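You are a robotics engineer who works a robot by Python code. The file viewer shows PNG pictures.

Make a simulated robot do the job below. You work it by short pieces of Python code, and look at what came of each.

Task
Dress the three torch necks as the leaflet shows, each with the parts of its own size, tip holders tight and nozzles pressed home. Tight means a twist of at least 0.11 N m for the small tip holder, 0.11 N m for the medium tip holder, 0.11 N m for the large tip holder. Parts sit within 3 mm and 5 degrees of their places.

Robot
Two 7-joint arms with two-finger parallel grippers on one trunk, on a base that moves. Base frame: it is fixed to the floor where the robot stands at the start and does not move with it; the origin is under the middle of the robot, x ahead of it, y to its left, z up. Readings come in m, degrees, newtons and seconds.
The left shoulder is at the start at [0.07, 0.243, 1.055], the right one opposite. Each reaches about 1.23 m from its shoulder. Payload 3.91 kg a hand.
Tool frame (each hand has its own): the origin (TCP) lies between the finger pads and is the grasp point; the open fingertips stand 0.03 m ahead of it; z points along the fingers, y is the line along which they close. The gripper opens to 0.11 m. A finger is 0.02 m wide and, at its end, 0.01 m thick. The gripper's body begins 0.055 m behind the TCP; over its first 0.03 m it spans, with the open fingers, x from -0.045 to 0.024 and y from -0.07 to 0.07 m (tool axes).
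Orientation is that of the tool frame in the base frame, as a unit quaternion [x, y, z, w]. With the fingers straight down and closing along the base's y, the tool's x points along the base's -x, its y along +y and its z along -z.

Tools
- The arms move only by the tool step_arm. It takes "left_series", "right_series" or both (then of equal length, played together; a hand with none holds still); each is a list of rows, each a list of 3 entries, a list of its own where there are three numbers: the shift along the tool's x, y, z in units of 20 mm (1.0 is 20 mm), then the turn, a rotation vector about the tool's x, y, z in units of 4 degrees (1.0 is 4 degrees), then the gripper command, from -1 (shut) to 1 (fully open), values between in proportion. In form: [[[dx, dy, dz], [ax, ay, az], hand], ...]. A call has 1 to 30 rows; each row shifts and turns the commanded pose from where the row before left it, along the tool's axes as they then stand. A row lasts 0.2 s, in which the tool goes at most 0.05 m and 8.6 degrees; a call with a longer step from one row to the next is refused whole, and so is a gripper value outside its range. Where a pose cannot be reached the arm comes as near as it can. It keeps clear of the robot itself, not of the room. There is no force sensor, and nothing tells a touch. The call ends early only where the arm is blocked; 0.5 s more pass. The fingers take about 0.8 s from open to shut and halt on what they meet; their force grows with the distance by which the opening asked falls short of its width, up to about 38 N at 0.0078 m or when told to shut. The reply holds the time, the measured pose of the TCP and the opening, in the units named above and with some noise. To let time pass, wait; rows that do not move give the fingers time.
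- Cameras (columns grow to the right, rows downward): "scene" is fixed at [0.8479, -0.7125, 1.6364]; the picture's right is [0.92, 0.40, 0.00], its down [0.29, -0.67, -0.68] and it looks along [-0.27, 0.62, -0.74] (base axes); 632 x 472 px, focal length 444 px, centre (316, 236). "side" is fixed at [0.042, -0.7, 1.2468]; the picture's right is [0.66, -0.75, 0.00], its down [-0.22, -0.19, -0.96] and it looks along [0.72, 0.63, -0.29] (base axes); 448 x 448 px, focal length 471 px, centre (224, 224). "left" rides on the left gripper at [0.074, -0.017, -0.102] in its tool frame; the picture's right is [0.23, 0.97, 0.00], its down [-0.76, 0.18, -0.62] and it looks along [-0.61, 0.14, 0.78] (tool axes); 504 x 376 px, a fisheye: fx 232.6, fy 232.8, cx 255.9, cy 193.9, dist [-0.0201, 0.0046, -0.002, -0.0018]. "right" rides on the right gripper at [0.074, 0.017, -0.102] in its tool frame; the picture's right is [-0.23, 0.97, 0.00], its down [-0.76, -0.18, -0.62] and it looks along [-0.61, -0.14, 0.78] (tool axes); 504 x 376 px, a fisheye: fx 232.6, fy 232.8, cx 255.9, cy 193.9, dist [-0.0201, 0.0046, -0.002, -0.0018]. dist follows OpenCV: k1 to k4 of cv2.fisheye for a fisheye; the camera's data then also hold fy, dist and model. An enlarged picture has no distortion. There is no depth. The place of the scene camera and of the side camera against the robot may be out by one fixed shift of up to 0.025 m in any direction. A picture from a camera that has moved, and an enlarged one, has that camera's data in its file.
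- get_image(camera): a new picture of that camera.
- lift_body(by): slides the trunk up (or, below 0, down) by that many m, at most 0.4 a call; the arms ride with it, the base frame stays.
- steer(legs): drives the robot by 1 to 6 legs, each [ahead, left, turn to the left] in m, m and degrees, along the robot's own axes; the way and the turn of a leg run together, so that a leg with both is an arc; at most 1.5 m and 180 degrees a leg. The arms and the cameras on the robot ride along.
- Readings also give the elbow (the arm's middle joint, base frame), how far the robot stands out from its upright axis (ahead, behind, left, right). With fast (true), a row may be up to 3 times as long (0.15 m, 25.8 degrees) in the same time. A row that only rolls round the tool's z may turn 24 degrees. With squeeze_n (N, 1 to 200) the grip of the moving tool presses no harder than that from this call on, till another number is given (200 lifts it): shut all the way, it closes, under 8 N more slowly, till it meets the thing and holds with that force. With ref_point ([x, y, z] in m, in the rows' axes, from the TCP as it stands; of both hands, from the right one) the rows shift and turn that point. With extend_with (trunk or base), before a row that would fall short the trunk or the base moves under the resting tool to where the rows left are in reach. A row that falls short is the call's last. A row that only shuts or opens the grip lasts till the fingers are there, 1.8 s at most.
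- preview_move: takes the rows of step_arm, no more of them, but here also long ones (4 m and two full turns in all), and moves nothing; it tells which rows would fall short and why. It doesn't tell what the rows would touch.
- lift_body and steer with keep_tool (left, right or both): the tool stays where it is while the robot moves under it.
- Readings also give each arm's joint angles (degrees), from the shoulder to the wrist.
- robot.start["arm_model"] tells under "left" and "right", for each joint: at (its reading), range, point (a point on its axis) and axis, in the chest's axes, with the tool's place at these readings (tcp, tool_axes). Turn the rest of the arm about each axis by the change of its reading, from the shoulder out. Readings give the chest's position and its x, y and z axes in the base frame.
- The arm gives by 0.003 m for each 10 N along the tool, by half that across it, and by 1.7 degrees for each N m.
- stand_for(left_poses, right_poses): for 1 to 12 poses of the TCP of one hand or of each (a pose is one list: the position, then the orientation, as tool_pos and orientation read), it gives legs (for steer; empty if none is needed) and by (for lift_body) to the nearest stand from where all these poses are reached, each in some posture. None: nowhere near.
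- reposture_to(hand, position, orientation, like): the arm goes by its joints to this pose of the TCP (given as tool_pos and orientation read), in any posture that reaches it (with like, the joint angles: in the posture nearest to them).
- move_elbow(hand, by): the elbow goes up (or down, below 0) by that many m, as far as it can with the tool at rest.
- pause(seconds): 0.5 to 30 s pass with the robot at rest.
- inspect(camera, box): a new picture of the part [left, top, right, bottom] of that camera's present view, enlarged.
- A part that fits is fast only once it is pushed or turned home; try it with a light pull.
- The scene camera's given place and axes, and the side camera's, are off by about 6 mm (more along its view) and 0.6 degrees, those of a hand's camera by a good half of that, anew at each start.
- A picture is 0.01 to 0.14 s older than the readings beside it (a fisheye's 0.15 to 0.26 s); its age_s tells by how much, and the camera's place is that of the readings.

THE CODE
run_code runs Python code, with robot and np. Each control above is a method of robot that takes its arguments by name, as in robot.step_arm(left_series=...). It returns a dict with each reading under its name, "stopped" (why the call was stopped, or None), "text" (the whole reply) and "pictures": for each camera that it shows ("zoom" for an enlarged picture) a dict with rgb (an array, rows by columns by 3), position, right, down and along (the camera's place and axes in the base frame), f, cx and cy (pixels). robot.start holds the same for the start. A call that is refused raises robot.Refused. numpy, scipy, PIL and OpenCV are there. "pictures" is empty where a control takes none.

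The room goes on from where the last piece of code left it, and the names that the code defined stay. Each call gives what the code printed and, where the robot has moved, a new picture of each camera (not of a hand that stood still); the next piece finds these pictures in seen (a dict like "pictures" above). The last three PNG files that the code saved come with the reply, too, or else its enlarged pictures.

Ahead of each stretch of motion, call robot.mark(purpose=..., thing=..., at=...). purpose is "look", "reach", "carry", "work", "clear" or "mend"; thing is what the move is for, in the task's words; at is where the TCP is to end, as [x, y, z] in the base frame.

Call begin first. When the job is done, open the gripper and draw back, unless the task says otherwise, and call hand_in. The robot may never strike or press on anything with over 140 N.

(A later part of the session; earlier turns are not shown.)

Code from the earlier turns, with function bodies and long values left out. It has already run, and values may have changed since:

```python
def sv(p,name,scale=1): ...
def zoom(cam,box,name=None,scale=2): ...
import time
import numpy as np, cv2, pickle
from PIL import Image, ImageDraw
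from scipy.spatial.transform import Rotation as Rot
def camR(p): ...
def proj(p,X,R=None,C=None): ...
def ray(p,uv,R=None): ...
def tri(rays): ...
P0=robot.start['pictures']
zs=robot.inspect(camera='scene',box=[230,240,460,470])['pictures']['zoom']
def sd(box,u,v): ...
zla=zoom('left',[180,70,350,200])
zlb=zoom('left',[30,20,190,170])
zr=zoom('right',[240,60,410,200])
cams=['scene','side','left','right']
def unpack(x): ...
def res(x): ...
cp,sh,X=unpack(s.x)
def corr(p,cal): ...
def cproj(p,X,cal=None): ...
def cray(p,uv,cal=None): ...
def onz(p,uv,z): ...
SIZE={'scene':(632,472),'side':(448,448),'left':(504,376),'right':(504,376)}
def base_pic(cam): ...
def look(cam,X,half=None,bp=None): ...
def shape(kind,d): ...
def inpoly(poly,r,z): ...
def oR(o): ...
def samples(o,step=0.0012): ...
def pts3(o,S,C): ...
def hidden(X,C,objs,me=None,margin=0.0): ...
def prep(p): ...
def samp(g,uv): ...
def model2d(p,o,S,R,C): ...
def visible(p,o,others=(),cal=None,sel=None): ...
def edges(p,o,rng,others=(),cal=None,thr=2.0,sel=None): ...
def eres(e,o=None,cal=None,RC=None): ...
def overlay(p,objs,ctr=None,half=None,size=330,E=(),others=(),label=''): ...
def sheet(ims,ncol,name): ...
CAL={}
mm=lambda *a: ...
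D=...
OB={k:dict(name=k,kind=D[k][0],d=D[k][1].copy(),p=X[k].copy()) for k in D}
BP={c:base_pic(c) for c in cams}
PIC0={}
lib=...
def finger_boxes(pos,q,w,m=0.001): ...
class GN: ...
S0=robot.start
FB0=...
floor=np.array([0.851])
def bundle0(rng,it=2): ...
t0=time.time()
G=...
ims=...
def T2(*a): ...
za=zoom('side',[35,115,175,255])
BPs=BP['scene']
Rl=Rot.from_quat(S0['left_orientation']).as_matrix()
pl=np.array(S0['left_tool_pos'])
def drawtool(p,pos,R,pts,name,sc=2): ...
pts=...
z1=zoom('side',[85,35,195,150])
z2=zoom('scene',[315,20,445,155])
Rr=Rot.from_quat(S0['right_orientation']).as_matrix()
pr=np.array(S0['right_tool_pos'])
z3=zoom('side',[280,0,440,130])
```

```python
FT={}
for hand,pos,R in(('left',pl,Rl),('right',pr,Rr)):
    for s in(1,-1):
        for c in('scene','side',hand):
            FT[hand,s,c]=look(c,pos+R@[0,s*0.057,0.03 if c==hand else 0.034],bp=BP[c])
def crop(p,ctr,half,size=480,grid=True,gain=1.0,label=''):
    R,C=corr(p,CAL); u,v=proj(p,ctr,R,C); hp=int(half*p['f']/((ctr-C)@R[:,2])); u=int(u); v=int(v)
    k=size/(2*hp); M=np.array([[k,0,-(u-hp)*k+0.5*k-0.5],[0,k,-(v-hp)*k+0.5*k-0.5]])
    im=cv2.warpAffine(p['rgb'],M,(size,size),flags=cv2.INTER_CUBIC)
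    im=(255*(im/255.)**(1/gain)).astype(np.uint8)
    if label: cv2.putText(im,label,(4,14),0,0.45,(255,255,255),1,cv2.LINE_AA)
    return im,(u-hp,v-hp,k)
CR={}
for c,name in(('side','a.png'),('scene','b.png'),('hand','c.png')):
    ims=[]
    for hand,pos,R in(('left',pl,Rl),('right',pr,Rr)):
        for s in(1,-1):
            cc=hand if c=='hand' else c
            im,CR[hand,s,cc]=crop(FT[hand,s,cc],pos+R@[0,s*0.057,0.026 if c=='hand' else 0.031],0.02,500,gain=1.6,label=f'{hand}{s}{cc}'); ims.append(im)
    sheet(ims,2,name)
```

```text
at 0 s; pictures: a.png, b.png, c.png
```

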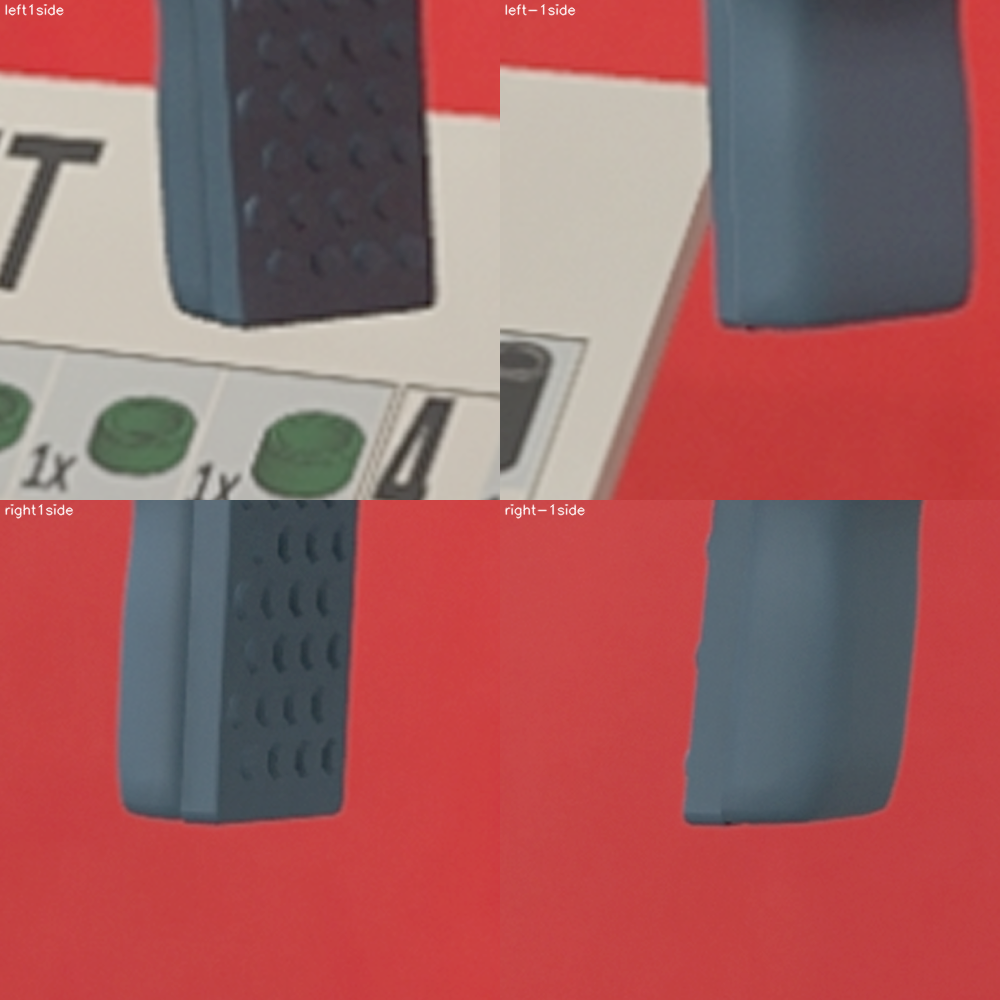

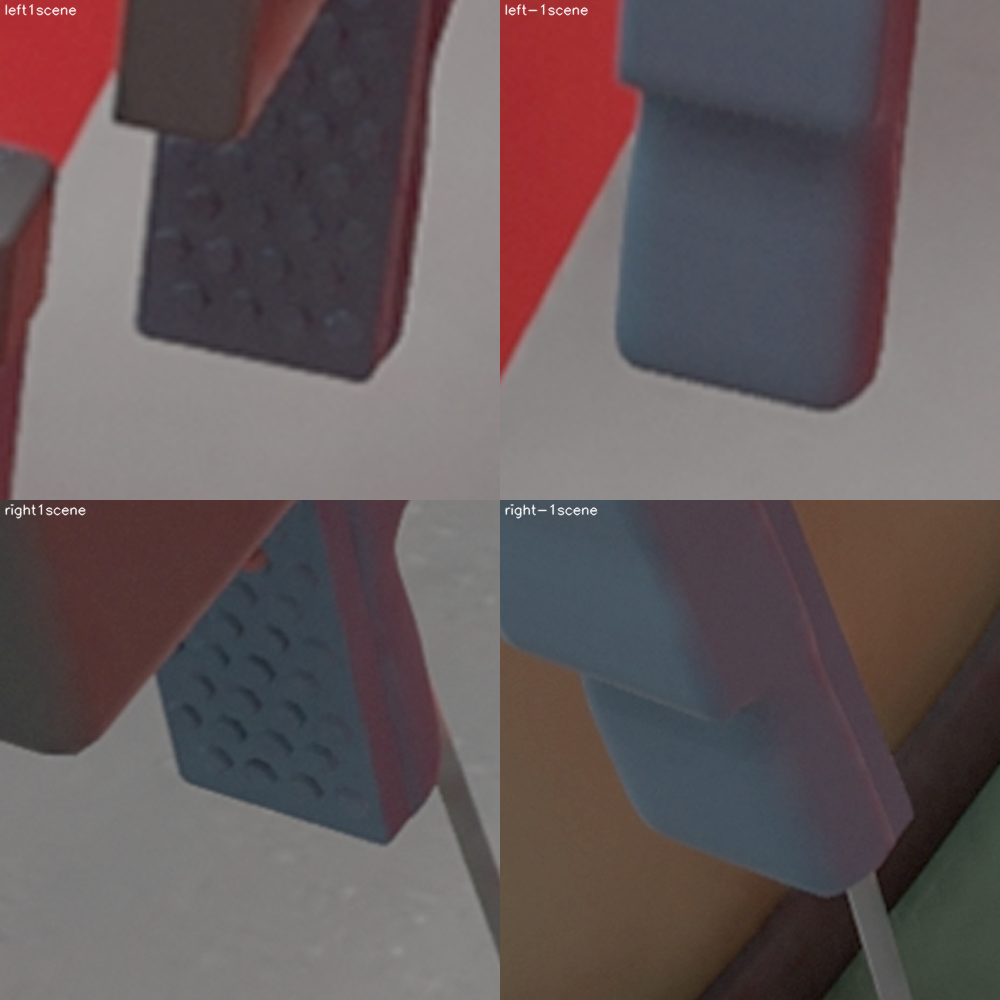

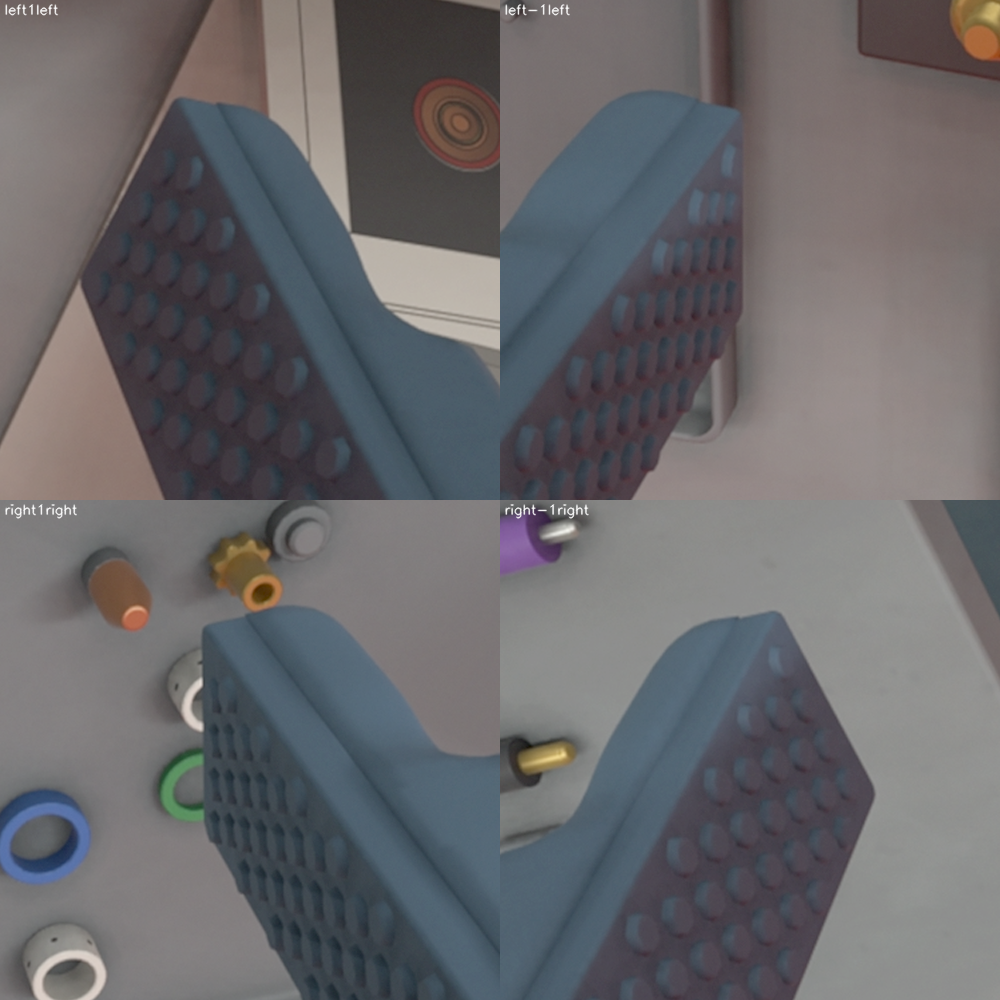

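```python
FC=[('left',1,'side',1,(245,328)),('left',1,'side',-1,(436,305)),('left',-1,'side',1,(219,328)),('right',1,'side',1,(218,323)),('right',1,'side',-1,(342,313)),('right',-1,'side',1,(185,324)),
('left',1,'scene',1,(135,332)),('left',1,'scene',-1,(368,383)),('right',1,'scene',1,(182,280)),('right',1,'scene',-1,(387,345)),('right',-1,'scene',-1,(414,318)),
('left',1,'left',1,(177,96)),('left',1,'left',-1,(80,281)),('left',-1,'left',1,(242,110)),('left',-1,'left',-1,(242,312)),
('right',1,'right',1,(203,127)),('right',1,'right',-1,(206,328)),('right',-1,'right',1,(278,109)),('right',-1,'right',-1,(376,294))]
PAD=np.array([0.009,0.055,0.030]); HP={'left':(pl,Rl),'right':(pr,Rr)}
def fcres(f):
    hand,s,c,sx,uv=f; p=FT[hand,s,c]; u0,v0,k=CR[hand,s,c]; uv=np.array(uv)/k+[u0,v0]
    pos,R=HP[hand]; Xw=pos+R@(PAD*[sx,s,1]); Rc,C=corr(p,CAL)
    return (proj(p,Xw,Rc,C)-uv)/p['f']*((Xw-C)@Rc[:,2])
def bundle0(rng,it=2):
    E=[]
    for (k,c),p in PIC0.items():
        if p is None: continue
        if c=='left' and OB[k]['p'][1]<-0.33: continue
        e=edges(p,OB[k],rng,list(OB.values())+(FB0 if c in('left','right') else []))
        if e: E.append(e)
    G=GN()
    for c in cams:
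        G.var(c,CAL[c])
        if c in('left','right'): G.fac([c],lambda c=c:CAL[c]/np.r_[[0.003]*3,[0.004]*3])
        else: G.fac([c],lambda c=c:CAL[c][3:]/0.008)
    G.fac(['scene','side'],lambda:(CAL['scene'][:3]-CAL['side'][:3])/0.007)
    G.var('floor',floor); G.var('pad',PAD); G.fac(['pad'],lambda:(PAD-[0.009,0.055,0.03])/[0.002,0.0004,0.001])
    for f in FC: G.fac(['pad',f[2]],lambda f=f:fcres(f)/(0.0003 if f[2] in('side','scene') else 0.00015))
    for k,o in OB.items():
        G.var(k+'p',o['p']); G.var(k+'d',o['d']); G.fac([k+'d'],lambda o=o,k=k:(o['d']-D[k][1])/0.002)
        if o['kind'] in('tube','noz'): G.fac([k+'p',k+'d','floor'],lambda o=o:(o['p'][2]-o['d'][-1]-floor[0])/0.0002)
        if k[-1]!='M': G.fac([k+'p',k[:-1]+'Mp'],lambda o=o,k=k:(o['p'][2]-OB[k[:-1]+'M']['p'][2])/0.0001,3)
    for e in E:
        k=e['o']['name']; G.fac([k+'p',k+'d',e['p']['cam']],lambda e=e:eres(e)/1.5,0.4)
    G.solve(it); return E,G
for rng in(0.001,0.0007,0.0007):
    E,G=bundle0(rng,3); print(rng,np.median(np.abs(np.concatenate([eres(e) for e in E]))))
for c in cams: print(c,CAL[c][:3]*1000,np.degrees(CAL[c][3:]),G.sd(c)[:3]*1000)
print(floor,G.sd('floor'),PAD)
for f in FC: print(f[:4],np.round(fcres(f)*1000,2))
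for k,o in OB.items(): print(k,o['p'],np.round(o['d']*1000,2))
```

```text
0.001 0.25508454783527496
0.0007 0.24838286809201243
0.0007 0.24663301535031293
scene [-18.6584  -4.345   -0.4116] [ 0.1023  0.6347 -0.4089] [0.3898 0.2351 0.4499]
side [-20.4327  -0.8671  -6.7903] [ 0.2635 -0.0727  0.0026] [0.3508 0.23   0.272 ]
left [ 2.8377 -1.1853 -3.4123] [-0.0996  0.2475 -0.0461] [0.1044 0.1402 0.185 ]
right [ 0.9651 -2.1158 -4.0649] [0.1415 0.3479 0.0304] [0.0987 0.1449 0.2218]
[0.8507] [0.0001] [0.0097 0.056  0.0328]
('left', 1, 'side', 1) [-0.29 -0.28]
('left', 1, 'side', -1) [-0.03 -0.09]
('left', -1, 'side', 1) [-0.33 -0.37]
('right', 1, 'side', 1) [-0.09  0.07]
('right', 1, 'side', -1) [0.05 0.05]
('right', -1, 'side', 1) [-0.18 -0.17]
('left', 1, 'scene', 1) [ 0.05 -0.07]
('left', 1, 'scene', -1) [ 0.05 -0.14]
('right', 1, 'scene', 1) [0.22 0.25]
('right', 1, 'scene', -1) [0.33 0.31]
('right', -1, 'scene', -1) [ 0.05 -0.08]
('left', 1, 'left', 1) [0.   0.06]
('left', 1, 'left', -1) [-0.02  0.05]
('left', -1, 'left', 1) [-0.04 -0.06]
('left', -1, 'left', -1) [-0.05  0.02]
('right', 1, 'right', 1) [-0.05 -0.05]
('right', 1, 'right', -1) [-0.12 -0.1 ]
('right', -1, 'right', 1) [0.05 0.1 ]
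('right', -1, 'right', -1) [-0.01 -0.12]
ringS [ 0.8082 -0.1269  0.8601] [11.89  8.71  9.18]
ringM [ 0.7753 -0.3391  0.8601] [14.62 10.8   9.28]
ringL [ 0.7689 -0.4258  0.86  ] [18.05 13.11  9.22]
grnS [ 0.6657 -0.3647  0.8551] [7.58 5.66 4.48]
grnM [ 0.7088 -0.4526  0.8551] [9.48 6.83 4.39]
grnL [ 0.7691 -0.289   0.8551] [11.81  8.11  4.41]
slvS [ 0.6633 -0.275   0.8671] [ 7.85  5.62 16.28]
slvM [ 0.8456 -0.3843  0.8671] [ 9.73  6.66 16.3 ]
slvL [ 0.6098 -0.1341  0.8671] [11.97  8.24 16.31]
difS [ 0.5844 -0.2917  0.8671] [ 7.87  5.86 16.21]
difM [ 0.7338 -0.2871  0.867 ] [ 9.75  7.17 16.11]
difL [ 0.8254 -0.3354  0.867 ] [12.    8.75 16.16]
hldS [ 0.6981 -0.2765  0.8761] [ 5.36  2.96 16.    8.   24.  ]
hldM [ 0.8483 -0.1297  0.8761] [ 6.71  3.33 16.   10.   24.  ]
hldL [ 0.6143 -0.4303  0.8762] [ 8.09  4.7  16.   12.   24.  ]
tipS [ 0.6897 -0.1516  0.8853] [ 2.25  4.46  9.   25.62]
tipM [ 0.8254 -0.4193  0.8852] [ 2.85  5.59  9.07 25.95]
tipL [ 0.693  -0.3138  0.8852] [ 3.52  6.88  8.77 26.45]
nozS [ 0.6173 -0.2883  0.9386] [ 7.11  5.54 10.5  20.64 88.01]
nozM [ 0.6152 -0.1882  0.9386] [ 8.48  6.91 12.49 20.44 88.06]
nozL [ 0.6193 -0.3885  0.9385] [10.09  8.56 14.83 20.24 88.04]
neckS [0.684  0.1666 0.9612] [ 2.41 10.06  5.07 31.61  8.25 52.78 11.94 57.56  8.26 84.46 16.85 96.67]
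neckM [0.6875 0.0715 0.9612] [ 2.92  9.79  6.23 31.45 10.2  52.65 14.8  57.43 10.15 85.14 16.77 96.62]
neckL [ 0.6909 -0.0236  0.9611] [ 3.86  9.74  7.63 31.46 12.5  52.67 18.18 57.5  12.52 84.89 16.83 96.65]
at 0 s; pictures: none, as the robot has not moved
```

```python
def ortho(p,z,x0=0.55,x1=0.89,y0=-0.49,y1=-0.08,res=0.0005):
    xs=np.arange(x0,x1,res)+res/2; ys=np.arange(y1,y0,-res)-res/2
    Xg,Yg=np.meshgrid(xs,ys); uv=cproj(p,np.stack([Xg,Yg,Xg*0+z],-1))
    im=cv2.remap(p['rgb'],(uv[...,0]-.5).astype(np.float32),(uv[...,1]-.5).astype(np.float32),cv2.INTER_CUBIC)
    return (255*(im/255.)**(1/1.5)).astype(np.uint8)
zs2=zoom('side',[170,235,440,400]); zs2['cam']='side'
a=ortho(zs,0.861); b=ortho(zr,0.861); c=ortho(zs2,0.861)
Image.fromarray(np.hstack([a,b,c])).save('a.png')
```

```text
at 0 s; pictures: none, as the robot has not moved
```

View /workdir/runs/start0/a.png

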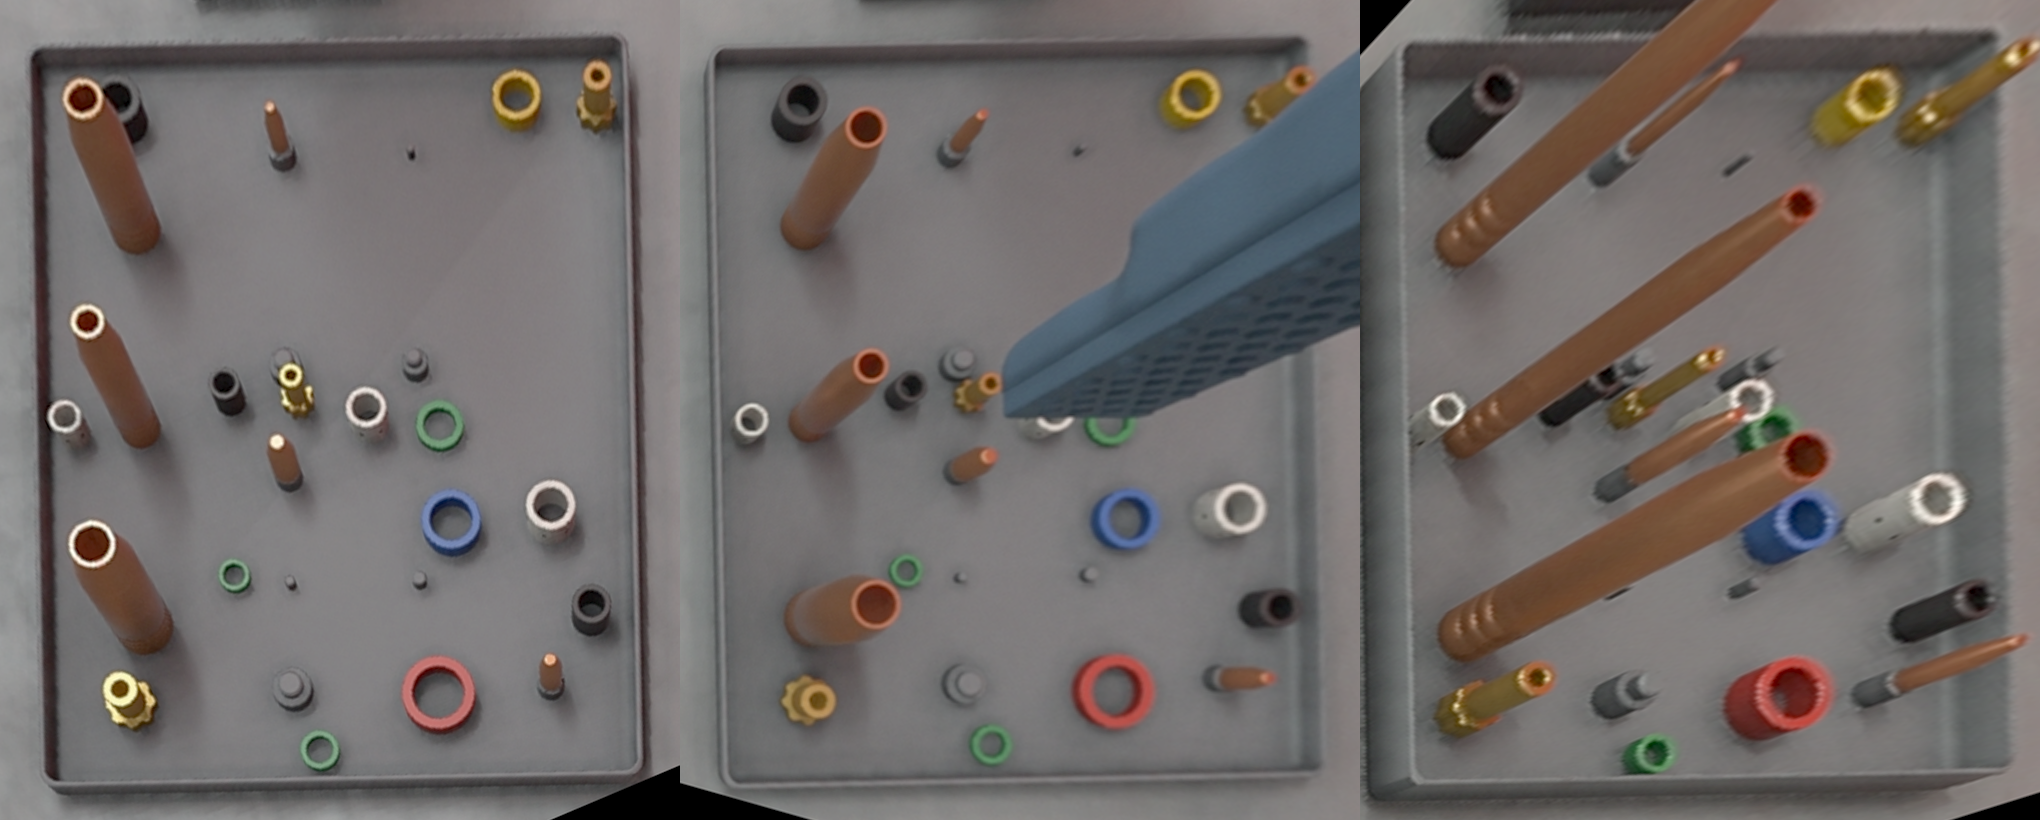

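```python
lib=r'''
R0=Rot.from_quat([0,1,0,0])
def Ryaw(psi): return Rot.from_euler('z',psi,degrees=True)*R0
def yaw_of(R):
    y=R.as_matrix()[:,1]; return np.degrees(np.arctan2(-y[0],y[1]))
def tilt_of(R):
    z=-R.as_matrix()[:,2]; return np.degrees(z[:2])
WALL=np.array([[0.5685,-0.1075],[0.861,-0.101],[0.868,-0.463],[0.575,-0.469]])
PEGS=[((0.6963,-0.4212),0.0095,0.861),((0.7567,-0.26),0.007,0.861),((0.6933,-0.2605),0.008,0.861),((0.7559,-0.157),0.0025,0.858),((0.696,-0.3702),0.003,0.858),((0.7594,-0.3687),0.0035,0.858)]
def rad(o): return {'tube':o['d'][0],'noz':o['d'][2],'hld':o['d'][0],'tip':o['d'][1]}[o['kind']]
def clearance(k,psi,ztip,w,present,xoff=0):
    R=Ryaw(psi).as_matrix()[:2,:2]; c=OB[k]['p'][:2]-R@[xoff,0]; cyl=list((np.array(a),b,z,'peg') for a,b,z in PEGS)
    for n in present:
        o=OB[n]
        if n==k or o['kind']=='neck': continue
        cyl.append((o['p'][:2],rad(o),o['p'][2],n))
        if o['kind']=='hld': cyl.append((o['p'][:2],o['d'][3],o['p'][2]-0.016,n))
    boxes=[(0,s*(w/2+0.005),0.010,0.005,ztip) for s in(1,-1)]+[(0,s*(w/2+0.008),0.013,0.008,ztip+0.028) for s in(1,-1)]+[(0,0,0.024,0.062,ztip+0.082),(-0.033,0,0.014,0.025,ztip+0.098),(0.08,0.017,0.025,0.025,ztip+0.115)]
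    best=(1,'')
    for bx,by,hx,hy,zb in boxes:
        for a,r,zt,n in cyl:
            l=(a-c)@R-[bx,by]; d=np.linalg.norm(np.maximum(np.abs(l)-[hx,hy],0))-r
            d=max(d,zb-zt) 
            if d<best[0]: best=(d,n)
        for sx in(1,-1):
            for sy in(1,-1):
                q=c+R@[bx+sx*hx,by+sy*hy]
                for i in range(4):
                    t=WALL[(i+1)%4]-WALL[i]; t=t/np.linalg.norm(t); d=max(-(t[0]*(q-WALL[i])[1]-t[1]*(q-WALL[i])[0]),zb-0.863)
                    if d<best[0]: best=(d,'wall')
    return best
'''
open('lib3.py','w').write(lib); exec(lib)
order=[a+b for a in('ring','grn','slv','hld','dif','tip','noz') for b in 'LMS']
TIPH=dict(ring=0.002,grn=0.001,slv=0.005,hld=0.011,dif=0.005,tip=0.012,noz=0.038)
present=list(OB)
ys=list(range(-105,136,15)); print('      ',' '.join(f'{y:4d}' for y in ys))
for k in order:
    w=2*rad(OB[k])+0.010
    print(f'{k:6s}',' '.join(f'{clearance(k,y,floor[0]+TIPH[k[:-1]],w,present)[0]*1000:4.0f}' for y in ys))
    present.remove(k)
```

```text
-105  -90  -75  -60  -45  -30  -15    0   15   30   45   60   75   90  105  120  135
ringL    10   12   12   11    9    6    5    6    5    5    8   14   10   12   12   11    9
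ringM     7    9    8    4   -1    0   -0    2    9    8   12   10    7    9    8    4   -1
ringS     3    3    2    3   -1   -3   -4   -2   -4   -4   -2    2    3    3    2    3   -1
grnL     -2   -1   -3    0    7    8    3   -4   -3   -3   -4   -2   -2   -1   -3    0    7
grnM     -3    3   -2   -7  -11  -11  -11  -11  -11  -11  -11   -8   -3    3   -2   -7  -11
grnS     -4   -5   -5   -5   -5   -5   -0    7   12   11    5    3   -4   -5   -5   -5   -5
slvL     10   14   11    6    2   -1   -1   -1   -1   -1   -1    5   10   14   11    6    2
slvM     -6   -4   -6   -6   -4   -0    3    3    5    0   -3   -5   -6   -4   -6   -6   -4
slvS     -1   -1   -1   -1   -1   -1    6   11   10   11    6    0   -1   -1   -1   -1   -1
hldL      5    5    5    5   -1   -5   -2   -2   -5   -2    5    5    5    5    5    5   -1
hldM     -1   -1   -1   -1   -1   -1   -1    3   -1   -1   -1   -1   -1   -1   -1   -1   -1
hldS      1    1    4    1    1    1    1    1    1    1    1    1    1    1    4    1    1
difL     11   13   11   12   14   18   21   26   21   18   14   12   11   13   11   12   14
difM     14   10    4    2    4    3    2    6   12   14   15   16   14   10    4    2    4
difS     -8   -7   -7   -9   -7   -7   -3   -1   -3   -7   -7   -7   -8   -7   -7   -9   -7
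tipL      7    6   10   25   24   21   22   23   22   18    6    6    7    6   10   22   22
tipM     19   21   19   19   20   22   22   24   22   22   20   19   19   21   19   19   20
tipS     18    6    7    8    6   11   25   27   25   25   26   28   18    6    7    8    6
nozL     26   26   26   26   26   26   28   32   29   26   26   26   26   26   26   26   26
nozM     26   26   26   26   26   26   28   32   29   26   26   26   26   26   26   26   26
nozS     26   26   26   26   26   26   29   35   30   26   26   26   26   26   26   26   26
at 0 s; pictures: none, as the robot has not moved
```

```python
lib=r'''
from scipy.spatial.transform import Slerp
def gval(w): return float(np.clip(w/0.055-1,-1,1))
def W(p,R=None,w=None,r=0.04,v=0.2): return dict(p=np.array(p,float),R=R,w=w,r=r,v=v)
def plan(hand,wps,acc=0.45,n=None,wmax=40):
    p0,Rc,wc=CMD[hand]; P=[p0]+[w['p'] for w in wps]; Rs=[Rc]; Ws=[wc]
    for w in wps: Rs.append(w['R'] if w['R'] is not None else Rs[-1]); Ws.append(w['w'] if w['w'] is not None else Ws[-1])
    N=len(P)-1; L=[max(np.linalg.norm(P[i+1]-P[i]),1e-6) for i in range(N)]
    u=np.linspace(0,N,N*200+1); pos=np.stack([np.interp(u,range(N+1),[p[k] for p in P]) for k in range(3)],1)
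    for i in range(1,N):
        r=wps[i-1]['r']
        if r<=0: continue
        a=min(r/L[i-1],0.5 if i>1 else 0.9); b=min(r/L[i],0.5 if i<N-1 else 0.9)
        m=(u>=i-a)&(u<=i+b); t=((u[m]-(i-a))/(a+b))[:,None]
        A=P[i]+(P[i-1]-P[i])*a; B=P[i]+(P[i+1]-P[i])*b
        pos[m]=(1-t)**2*A+2*t*(1-t)*P[i]+t**2*B
    sl=Slerp(range(N+1),Rot.concatenate(Rs)); rr=sl(u); ww=np.interp(u,range(N+1),Ws)
    ds=np.linalg.norm(np.diff(pos,axis=0),axis=1); da=np.degrees((rr[:-1].inv()*rr[1:]).magnitude())
    de=np.maximum(np.maximum(ds,da*0.2/wmax),1e-8)
    vm=np.array([wps[min(int(x),N-1)]['v'] for x in u[:-1]]); v=np.minimum(0.2,vm*de/np.maximum(ds,1e-9)); v=np.r_[0,np.minimum(v[:-1],v[1:]),0]
    for i in range(1,len(v)): v[i]=min(v[i],np.sqrt(v[i-1]**2+2*acc*de[i-1]))
    for i in range(len(v)-2,-1,-1): v[i]=min(v[i],np.sqrt(v[i+1]**2+2*acc*0.6*de[i]))
    t=np.r_[0,np.cumsum(2*de/(v[:-1]+v[1:]+1e-12))]
    m=max(int(np.ceil(t[-1]/0.2)),1)
    if n: m=max(m,n)
    uu=np.interp(np.arange(1,m+1)/m*t[-1],t,u); uu[-1]=N
    return [(np.array([np.interp(x,u,pos[:,k]) for k in range(3)]),sl(x),float(np.interp(x,u,ww))) for x in uu]
def torows(hand,poses):
    p,R,w=CMD[hand]; rows=[]
    for q,Q,w in poses:
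        rows.append([[float(x) for x in R.inv().apply(q-p)/0.02],[float(x) for x in np.degrees((R.inv()*Q).as_rotvec())/4],gval(w)]); p,R=q,Q
    return rows
LOG=[]
def pose(hand='right',r=None):
    r=r or ST; return np.array(r[hand+'_tool_pos']),Rot.from_quat(r[hand+'_orientation'])
def report(hand='right'):
    p,R=pose(hand); c=CMD[hand]
    print(hand,'t=%.1f'%ST['clock'],'pos',p,'err mm',np.round((p-c[0])*1000,2),'rot err',np.round(np.degrees((R*c[1].inv()).as_rotvec()),2),'yaw %.1f'%yaw_of(R),'w %.1f'%(ST[hand+'_gripper_width']*1000),'J',np.round(ST[hand+'_joint angles'],1),ST['stopped'] or '')
def run(right=None,left=None,quiet=False,**kw):
    global ST
    n=len(right or left); k=int(np.ceil(n/30)); cuts=np.linspace(0,n,k+1).astype(int)
    for a,b in zip(cuts[:-1],cuts[1:]):
        args={}
        for h,ps in(('right',right),('left',left)):
            if ps: args[h+'_series']=torows(h,ps[a:b])
        ST=robot.step_arm(**args,**kw)
        for h,ps in(('right',right),('left',left)):
            if ps: CMD[h]=ps[b-1]
        LOG.append(({k:v for k,v in ST.items() if k!='pictures'},dict(CMD)))
        if ST['stopped']:
            print(ST['text']); raise RuntimeError('stopped: '+str(ST['stopped']))
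    if not quiet:
        for h,ps in(('right',right),('left',left)):
            if ps: report(h)
    return ST
def go(*wps,n=None,**kw): return run(right=plan('right',list(wps),n=n),**kw)
def mark(purpose,thing,at): robot.mark(purpose=purpose,thing=thing,at=[float(round(x,4)) for x in at])
'''
open('lib4.py','w').write(lib); exec(lib)
ST=robot.start
CMD={h:(np.array(ST[h+'_tool_pos']),Rot.from_quat(ST[h+'_orientation']),0.11) for h in('left','right')}
TZ=PAD[2]
o=OB['ringL']; hov=np.array([o['p'][0],o['p'][1],floor[0]+TZ+0.045])
pr_=plan('right',[W([0.755,-0.428,1.06],Ryaw(75),0.05,r=0.08),W(hov,Ryaw(90),0.047)])
RL=Ryaw(-40)*Rot.from_euler('y',-22,degrees=True)
print(RL.as_matrix())
pl_=plan('left',[W([0.50,0.31,1.08],RL)],n=len(pr_))
print(len(pr_),len(pl_))
r=robot.preview_move(right_series=torows('right',pr_),left_series=torows('left',pl_)); print(r['text'])
# where would the necks be in the left camera?
Rm=RL.as_matrix(); Rc0=Rl.T@camR(P0['left']); fake=dict(P0['left']); fake['position']=np.array([0.50,0.31,1.08])+Rm@[0.074,-0.017,-0.102]
print(fake['position'],[proj(fake,OB[k]['p']+[0,0,dz],Rm@Rc0) for k in('neckS','neckM','neckL') for dz in(0,0.05)])
```

```text
[[-0.7103  0.6428  0.287 ]
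 [ 0.596   0.766  -0.2408]
 [-0.3746  0.     -0.9272]]
17 17
every row is in reach
[0.4072 0.3656 1.1469] [array([237.5769, 196.6518]), array([233.7087, 224.3226]), array([196.5896, 205.4905]), array([191.3573, 229.867 ]), array([166.0028, 212.1228]), array([160.5062, 233.5062])]
at 0 s; pictures: scene, side
```

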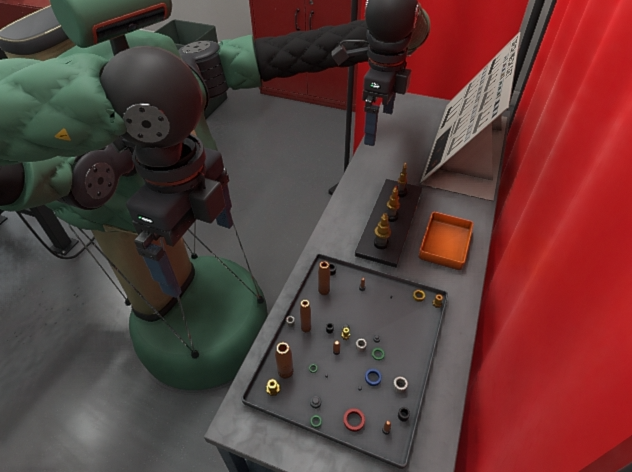

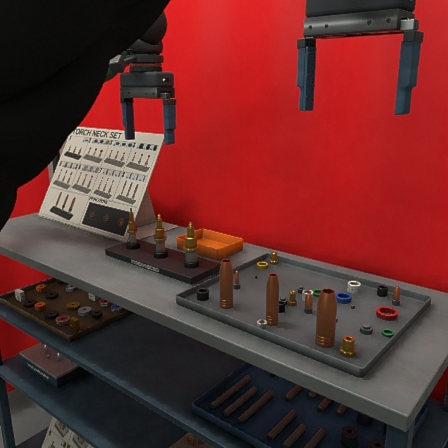

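```python
RL=Ryaw(-50)*Rot.from_euler('y',-35,degrees=True); PLk=np.array([0.52,0.30,1.05])
Rm=RL.as_matrix(); fake['position']=PLk+Rm@[0.074,-0.017,-0.102]
print(fake['position'],np.round([proj(fake,OB[k]['p']+[0,0,dz],Rm@Rc0) for k in('neckS','neckM','neckL') for dz in(0,0.05)]))
pl_=plan('left',[W(PLk,RL)],n=len(pr_))
r=robot.preview_move(right_series=torows('right',pr_),left_series=torows('left',pl_)); print(r['text'])
assert 'every row is in reach' in r['text']
mark('reach','large (red) ring',hov)
run(right=pr_,left=pl_)
print(ST['text'])
```

```text
[0.4304 0.3803 1.0911] [[264. 177.]
 [260. 208.]
 [223. 185.]
 [219. 211.]
 [195. 190.]
 [190. 213.]]
every row is in reach
right t=4.7 pos [ 0.7664 -0.4258  0.9301] err mm [-2.5   0.02  1.56] rot err [0.16 0.32 0.  ] yaw 90.0 w 46.8 J [-45.  128.5  35.3 101.3 113.9 -70.1 -57.4] 
left t=4.7 pos [0.5186 0.3016 1.05  ] err mm [-1.4  1.6  0. ] rot err [-0.19 -0.34  0.14] yaw -49.9 w 109.9 J [  90.6   83.8  -66.7  140.2  -77.1   69.9 -170.8] 
clock: 4.7
left_tool_pos: [0.5186, 0.3016, 1.05]
left_orientation: [0.402, 0.864, -0.127, 0.276]
left_gripper_width: 0.1099
left_joint angles: [90.6, 83.8, -66.7, 140.2, -77.1, 69.9, -170.8]
left_elbow: [0.1598, 0.7769, 1.0692]
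right_tool_pos: [0.7664, -0.4258, 0.9301]
right_orientation: [-0.707, 0.707, 0.003, -0.001]
right_gripper_width: 0.0468
right_joint angles: [-45.0, 128.5, 35.3, 101.3, 113.9, -70.1, -57.4]
right_elbow: [0.3403, -0.652, 1.2801]
left joints allow a turn about the tool's z of: [0.0, -340.0]
right joints allow a turn about the tool's z of: [240.0, -120.0]
trunk travel left (down, up): [-0.5, 0.44]
robot x, y, heading: [0.0003, 0.0004, -0.0]
stands out: [0.832, 0.27, 0.862, 0.752]
chest position: [0.0081, 0.0012, 1.0517]
chest axes: [[1.0, 0.0001, -0.0068], [-0.0001, 1.0, -0.0003], [0.0068, 0.0003, 1.0]]
at 5 s; pictures: scene, right, left, side
```

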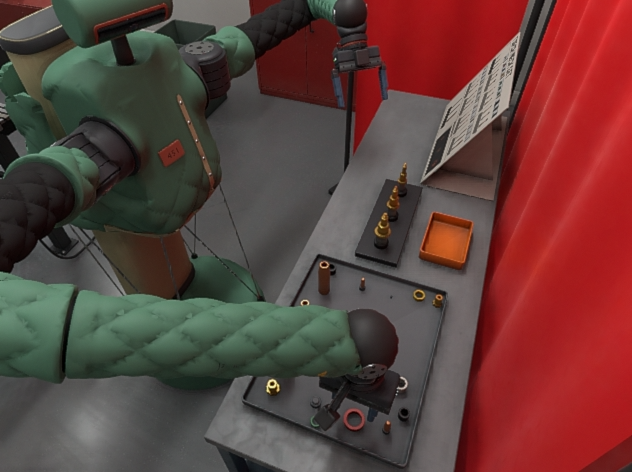

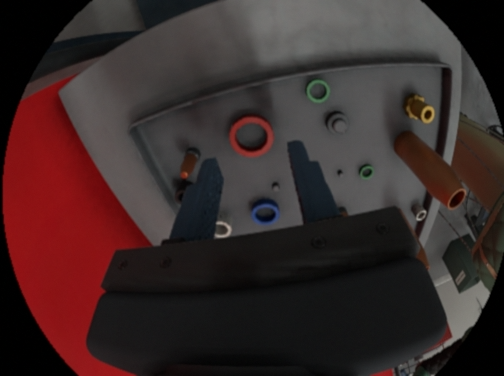

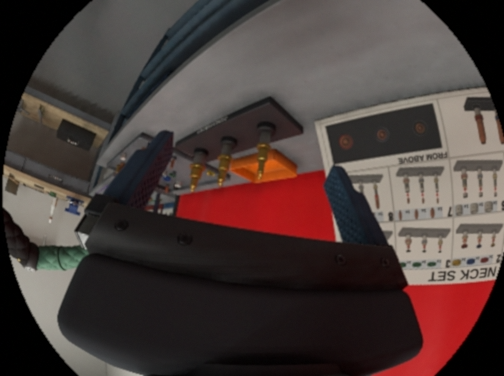

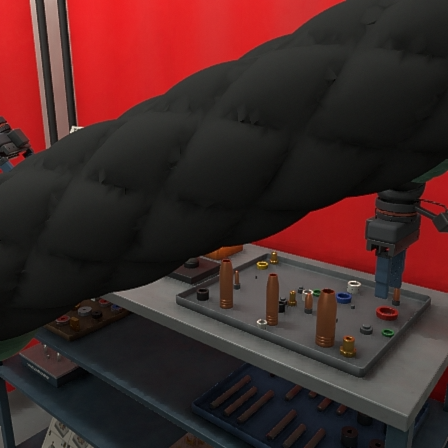

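```python
lib=r'''
VIEWS=[]
def corr(p,cal):
    c=p['cam']
    if '_R' not in p: p['_R']=camR(p); p['position']=np.asarray(p['position'],float)
    R=p['_R']; C=p['position']; v=cal[c]
    if c in('scene','side'): return Rot.from_rotvec(v[3:]).as_matrix()@R, C+v[:3]
    R,C=R@Rot.from_rotvec(v[3:]).as_matrix(), C+R@v[:3]
    vw=p.get('view')
    if vw is not None:
        Q=Rot.from_rotvec(vw['c'][3:]).as_matrix(); R=Q@R; C=vw['tcp']+vw['c'][:3]+Q@(C-vw['tcp'])
    return R,C
def newview(hand):
    bp=base_pic(hand); p,R=pose(hand)
    vw=dict(hand=hand,tcp=p,R=R,c=np.zeros(6),w=ST[hand+'_gripper_width'],bp=bp,pics=[],id='v%d'%len(VIEWS),J=ST[hand+'_joint angles'])
    bp['view']=vw; vw['fb']=finger_boxes(p+R.apply([0,0,0.003]),R.as_quat(),vw['w']+0.002); VIEWS.append(vw); return vw
def vlook(vw,X,half=None):
    p=look(vw['hand'],X,half,vw['bp'])
    if p is not None: p['view']=vw; vw['pics'].append(p)
    return p
'''
open('lib5.py','w').write(lib); exec(lib)
SETS=[(p,OB[k],list(OB.values())+(FB0 if c in('left','right') else [])) for (k,c),p in PIC0.items() if p is not None and not(c=='left' and OB[k]['p'][1]<-0.33)]
vr=newview('right'); vl=newview('left'); new=[]
for k in('ringL','ringM','grnM','grnS','hldL','tipM','nozL'):
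    p=vlook(vr,OB[k]['p']-[0,0,0.004]); new.append((p,OB[k],list(OB.values())+vr['fb']))
for k in('neckS','neckM','neckL'):
    p=vlook(vl,OB[k]['p']-[0,0,0.045],42); new.append((p,OB[k],list(OB.values())+vl['fb']))
sheet([overlay(p,[o],o['p']-[0,0,0.045 if o['kind']=='neck' else 0.004],0.06 if o['kind']=='neck' else 0.025,330,others=ot) for p,o,ot in new],5,'a.png')
```

```text
at 5 s; pictures: a.png
```

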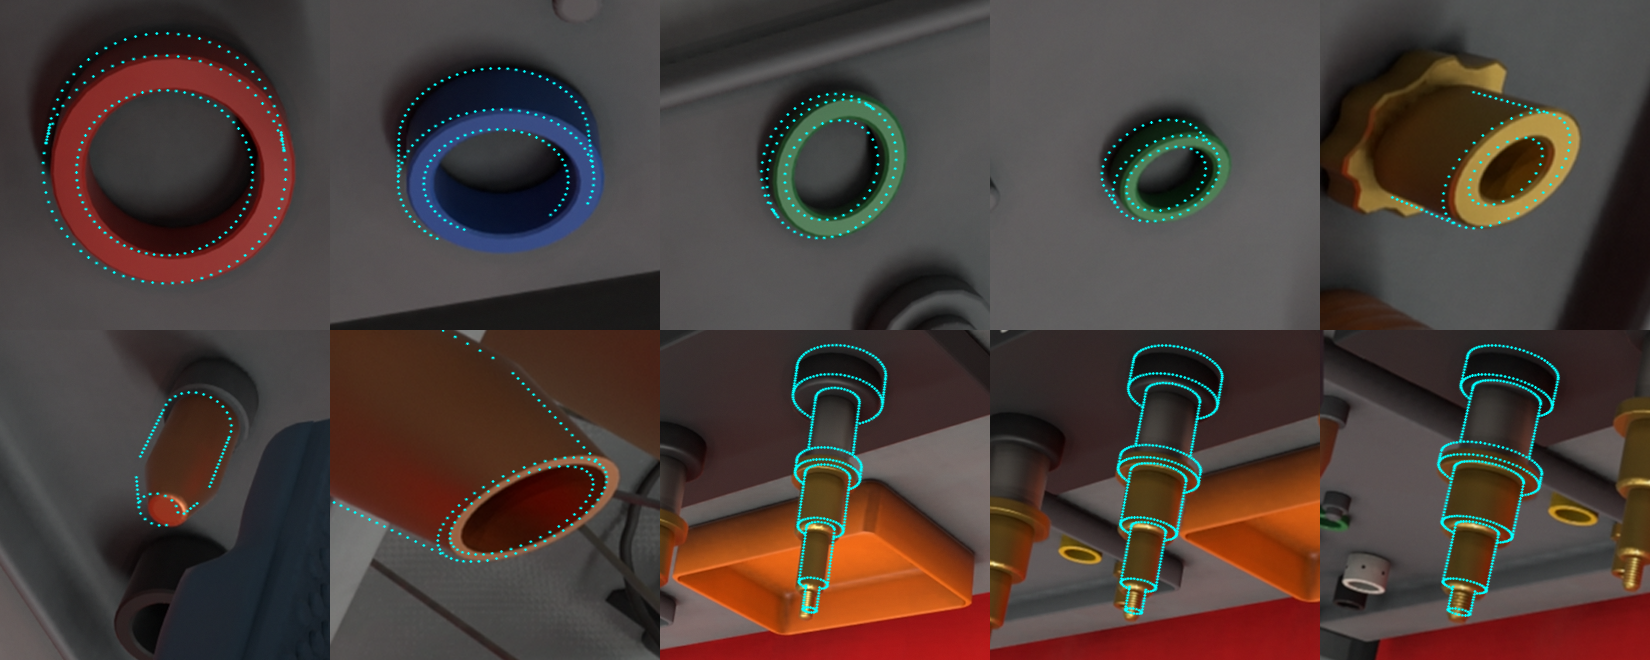

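```python
lib=r'''
def fitview(vw,sets,rngs=(0.003,0.002,0.001,0.0006),prior=(0.002,0.006)):
    for rng in rngs:
        E=[e for e in(edges(p,o,rng,ot) for p,o,ot in sets) if e]
        G=GN(); G.var('c',vw['c']); G.fac(['c'],lambda:vw['c']/np.repeat(prior,3))
        for e in E: G.fac(['c'],lambda e=e:eres(e)*e['mpp']/0.0003,max(rng/0.0003*0.3,0.4))
        G.solve(2)
    return E
def bundle(SETS,rng,it=2,vs=(0.0003,0.0012)):
    E=[e for e in(edges(p,o,rng,ot) for p,o,ot in SETS) if e]
    G=GN()
    for c in cams:
        G.var(c,CAL[c])
        if c in('left','right'): G.fac([c],lambda c=c:CAL[c]/np.r_[[0.003]*3,[0.004]*3])
        else: G.fac([c],lambda c=c:CAL[c][3:]/0.008)
    G.fac(['scene','side'],lambda:(CAL['scene'][:3]-CAL['side'][:3])/0.007)
    G.var('floor',floor); G.var('pad',PAD); G.fac(['pad'],lambda:(PAD-[0.009,0.055,0.03])/[0.002,0.001,0.002])
    for f in FC: G.fac(['pad',f[2]],lambda f=f:fcres(f)/(0.0005 if f[2] in('side','scene') else 0.00015))
    seen_=set()
    for e in E:
        o=e['o']; k=o['name']
        if k not in seen_:
            seen_.add(k); G.var(k+'p',o['p']); G.var(k+'d',o['d']); G.fac([k+'d'],lambda o=o,k=k:(o['d']-D[k][1])/0.002)
            if o['kind'] in('tube','noz'): G.fac([k+'p',k+'d','floor'],lambda o=o:(o['p'][2]-o['d'][-1]-floor[0])/0.0002)
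            if k[-1]!='M': G.fac([k+'p',k[:-1]+'Mp'],lambda o=o,k=k:(o['p'][2]-OB[k[:-1]+'M']['p'][2])/0.0001,3) if False else None
        vw=e['p'].get('view'); nm=[k+'p',k+'d',e['p']['cam']]
        if vw is not None:
            if vw['id'] not in G.V: G.var(vw['id'],vw['c']); G.fac([vw['id']],lambda vw=vw:vw['c']/np.repeat(vs,3))
            nm.append(vw['id'])
        sg=max(1.5,0.0003/e['mpp']); G.fac(nm,lambda e=e,sg=sg:eres(e)/sg,0.4)
    for k in seen_:
        if k[-1]!='M': G.fac([k+'p',k[:-1]+'Mp'],lambda k=k:(OB[k]['p'][2]-OB[k[:-1]+'M']['p'][2])/0.0001,3)
    G.solve(it); return E,G
def showcal(G):
    for c in cams: print(c,np.round(CAL[c][:3]*1000,2),np.round(np.degrees(CAL[c][3:]),3),np.round(G.sd(c)[:3]*1000,2))
    print('floor',floor,'pad',PAD)
    for vw in VIEWS:
        if vw['id'] in G.V: print(vw['id'],vw['hand'],np.round(vw['c'][:3]*1000,2),np.round(np.degrees(vw['c'][3:]),3))
'''
open('lib6.py','w').write(lib); exec(lib)
fitview(vr,new[:7]); fitview(vl,new[7:])
print(vr['c']*1000,vl['c']*1000)
# give the start views their own small pose corrections too
for hand,(pos,R) in HP.items():
    vw=dict(hand=hand,tcp=pos,R=Rot.from_matrix(R),c=np.zeros(6),id='s'+hand); VIEWS.append(vw)
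    for (k,c),p in PIC0.items():
        if c==hand and p is not None: p['view']=vw
SETS+=new
for rng in(0.0007,0.0006): E,G=bundle(SETS,rng,3)
showcal(G)
for f in FC: print(f[:4],np.round(fcres(f)*1000,2),end='; ')
print()
for k,o in OB.items(): print(k,o['p'],np.round(o['d']*1000,2))
sheet([overlay(p,[o],o['p']-[0,0,0.045 if o['kind']=='neck' else 0.004],0.06 if o['kind']=='neck' else 0.025,330,others=ot) for p,o,ot in new],5,'a.png')
```

```text
[ 1.5608 -0.203  -0.3688  1.318   2.1092 -0.684 ] [-3.9192  3.2535  1.5007  3.9863  1.5456  4.2181]
scene [-19.42  -4.07   2.3 ] [ 0.122  0.648 -0.439] [0.46 0.32 0.97]
side [-20.06  -0.18  -3.12] [ 0.265 -0.065 -0.016] [0.44 0.37 0.85]
left [ 2.88  1.13 -6.32] [-0.077  0.218 -0.026] [0.18 0.51 0.64]
right [ 1.04  0.18 -6.8 ] [0.177 0.303 0.047] [0.19 0.52 0.64]
floor [0.8549] pad [0.0097 0.056  0.0292]
v0 right [0.67 0.07 0.14] [-0.002  0.03  -0.063]
v1 left [-0.07  0.19 -0.09] [0.019 0.018 0.023]
sleft left [-0.1  -0.26 -0.18] [-0.013 -0.02  -0.001]
sright right [-0.02  0.25  0.17] [0.003 0.002 0.02 ]
('left', 1, 'side', 1) [-0.48 -0.18]; ('left', 1, 'side', -1) [-0.19  0.  ]; ('left', -1, 'side', 1) [-0.41 -0.26]; ('right', 1, 'side', 1) [0.09 0.13]; ('right', 1, 'side', -1) [0.26 0.1 ]; ('right', -1, 'side', 1) [ 0.17 -0.11]; ('left', 1, 'scene', 1) [ 0.37 -0.19]; ('left', 1, 'scene', -1) [ 0.41 -0.27]; ('right', 1, 'scene', 1) [0.39 0.32]; ('right', 1, 'scene', -1) [0.55 0.38]; ('right', -1, 'scene', -1) [0.18 0.16]; ('left', 1, 'left', 1) [0.02 0.03]; ('left', 1, 'left', -1) [-0.    0.04]; ('left', -1, 'left', 1) [ 0.01 -0.04]; ('left', -1, 'left', -1) [0.01 0.06]; ('right', 1, 'right', 1) [ 0.02 -0.08]; ('right', 1, 'right', -1) [-0.03 -0.09]; ('right', -1, 'right', 1) [0.07 0.14]; ('right', -1, 'right', -1) [ 0.04 -0.05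]; 
ringS [ 0.8076 -0.1272  0.8642] [11.88  8.7   9.12]
ringM [ 0.7747 -0.3391  0.8641] [14.68 10.76  9.15]
ringL [ 0.7683 -0.4257  0.8641] [18.09 13.04  9.12]
grnS [ 0.6651 -0.3647  0.8593] [7.6  5.62 4.48]
grnM [ 0.7082 -0.4525  0.8593] [9.34 7.03 4.52]
grnL [ 0.7685 -0.2891  0.8592] [11.81  8.09  4.41]
slvS [ 0.6628 -0.2751  0.8712] [ 7.84  5.61 16.25]
slvM [ 0.8448 -0.3844  0.8712] [ 9.71  6.64 16.3 ]
slvL [ 0.6095 -0.1343  0.8712] [11.96  8.23 16.3 ]
difS [ 0.5841 -0.2917  0.8712] [ 7.86  5.85 16.17]
difM [ 0.7332 -0.2872  0.8711] [ 9.74  7.16 16.1 ]
difL [ 0.8247 -0.3355  0.8711] [11.99  8.73 16.14]
hldS [ 0.6976 -0.2766  0.8802] [ 5.36  2.95 16.    8.   24.  ]
hldM [ 0.8476 -0.1301  0.8803] [ 6.7   3.32 16.   10.   24.  ]
hldL [ 0.6139 -0.4301  0.8804] [ 8.03  4.73 16.   12.   24.  ]
tipS [ 0.6892 -0.1518  0.8894] [ 2.26  4.45  9.13 25.67]
tipM [ 0.8246 -0.4192  0.8894] [ 2.81  5.59  9.27 25.92]
tipL [ 0.6925 -0.3138  0.8894] [ 3.5   6.87  8.93 26.5 ]
nozS [ 0.6169 -0.2884  0.9426] [ 7.1   5.54 10.48 20.59 87.87]
nozM [ 0.6149 -0.1883  0.9426] [ 8.47  6.9  12.47 20.41 87.93]
nozL [ 0.6189 -0.3884  0.9425] [10.07  8.55 14.8  20.31 87.9 ]
neckS [0.6838 0.1659 0.9651] [ 2.39  9.86  5.02 31.35  8.22 52.41 11.92 57.23  8.23 84.32 16.81 96.38]
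neckM [0.6872 0.0709 0.965 ] [ 2.89  9.73  6.24 31.39 10.17 52.51 14.78 57.25 10.12 84.99 16.76 96.42]
neckL [ 0.6906 -0.024   0.965 ] [ 3.84  9.66  7.61 31.4  12.47 52.52 18.16 57.28 12.53 84.74 16.81 96.42]
at 5 s; pictures: a.png
```

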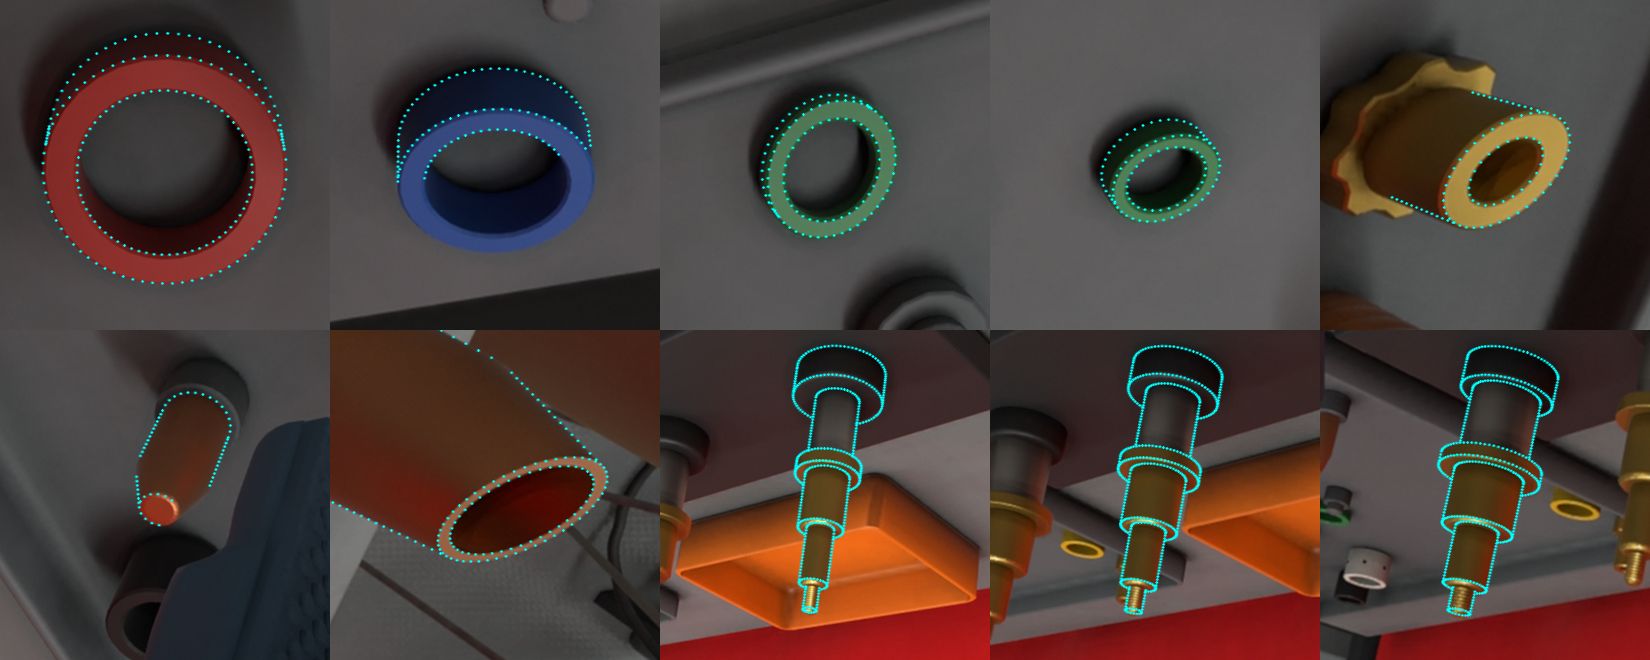

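```python
src=open('lib6.py').read().replace("(PAD-[0.009,0.055,0.03])/[0.002,0.001,0.002]","(PAD-[0.009,0.055,0.03])/[0.002,0.001,0.0002]"); open('lib6.py','w').write(src); exec(src)
E,G=bundle(SETS,0.0006,3); showcal(G); TZ=0.030
def true_pose(vw=None):
    p,R=pose('right')
    if vw is not None: return p+vw['c'][:3],Rot.from_rotvec(vw['c'][3:])*R
    return p,R
def aim(p,R,vw=None):
    "command that brings the real tool to (p,R), given the present offset"
    q,Q=true_pose(vw); c=CMD['right']
    return np.array(p)+(c[0]-q), (c[1]*Q.inv())*R
o=OB['ringL']; tgt=np.array([o['p'][0],o['p'][1],floor[0]+TZ+0.003])
p,R=aim(tgt,Ryaw(90),vr)
mark('reach','large (red) ring',tgt)
go(W(p,R,0.047,v=0.08))
print(tgt,pose()[0]-tgt,tilt_of(pose()[1]))
```

```text
scene [-19.46  -4.07   1.47] [ 0.126  0.648 -0.44 ] [0.46 0.32 0.47]
side [-20.05  -0.12  -3.96] [ 0.269 -0.071 -0.019] [0.43 0.36 0.34]
left [ 2.89  0.69 -5.76] [-0.066  0.214 -0.026] [0.18 0.21 0.3 ]
right [ 1.05 -0.29 -6.24] [0.177 0.301 0.048] [0.19 0.21 0.29]
floor [0.8542] pad [0.0097 0.056  0.03  ]
v0 right [0.65 0.09 0.18] [-0.002  0.027 -0.062]
v1 left [-0.12  0.23 -0.15] [0.025 0.029 0.022]
sleft left [-0.06 -0.3  -0.2 ] [-0.011 -0.03  -0.004]
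sright right [-0.02  0.25  0.16] [ 0.006 -0.     0.019]
right t=5.7 pos [ 0.7695 -0.4233  0.8884] err mm [-0.64  2.55  2.91] rot err [-0.08  0.11 -0.06] yaw 90.0 w 46.8 J [-47.8 128.8  34.4 101.9 111.6 -66.3 -56.2] 
[ 0.7683 -0.4257  0.8872] [0.0012 0.0024 0.0012] [-0.2431  0.2431]
at 6 s; pictures: scene, right, side
```

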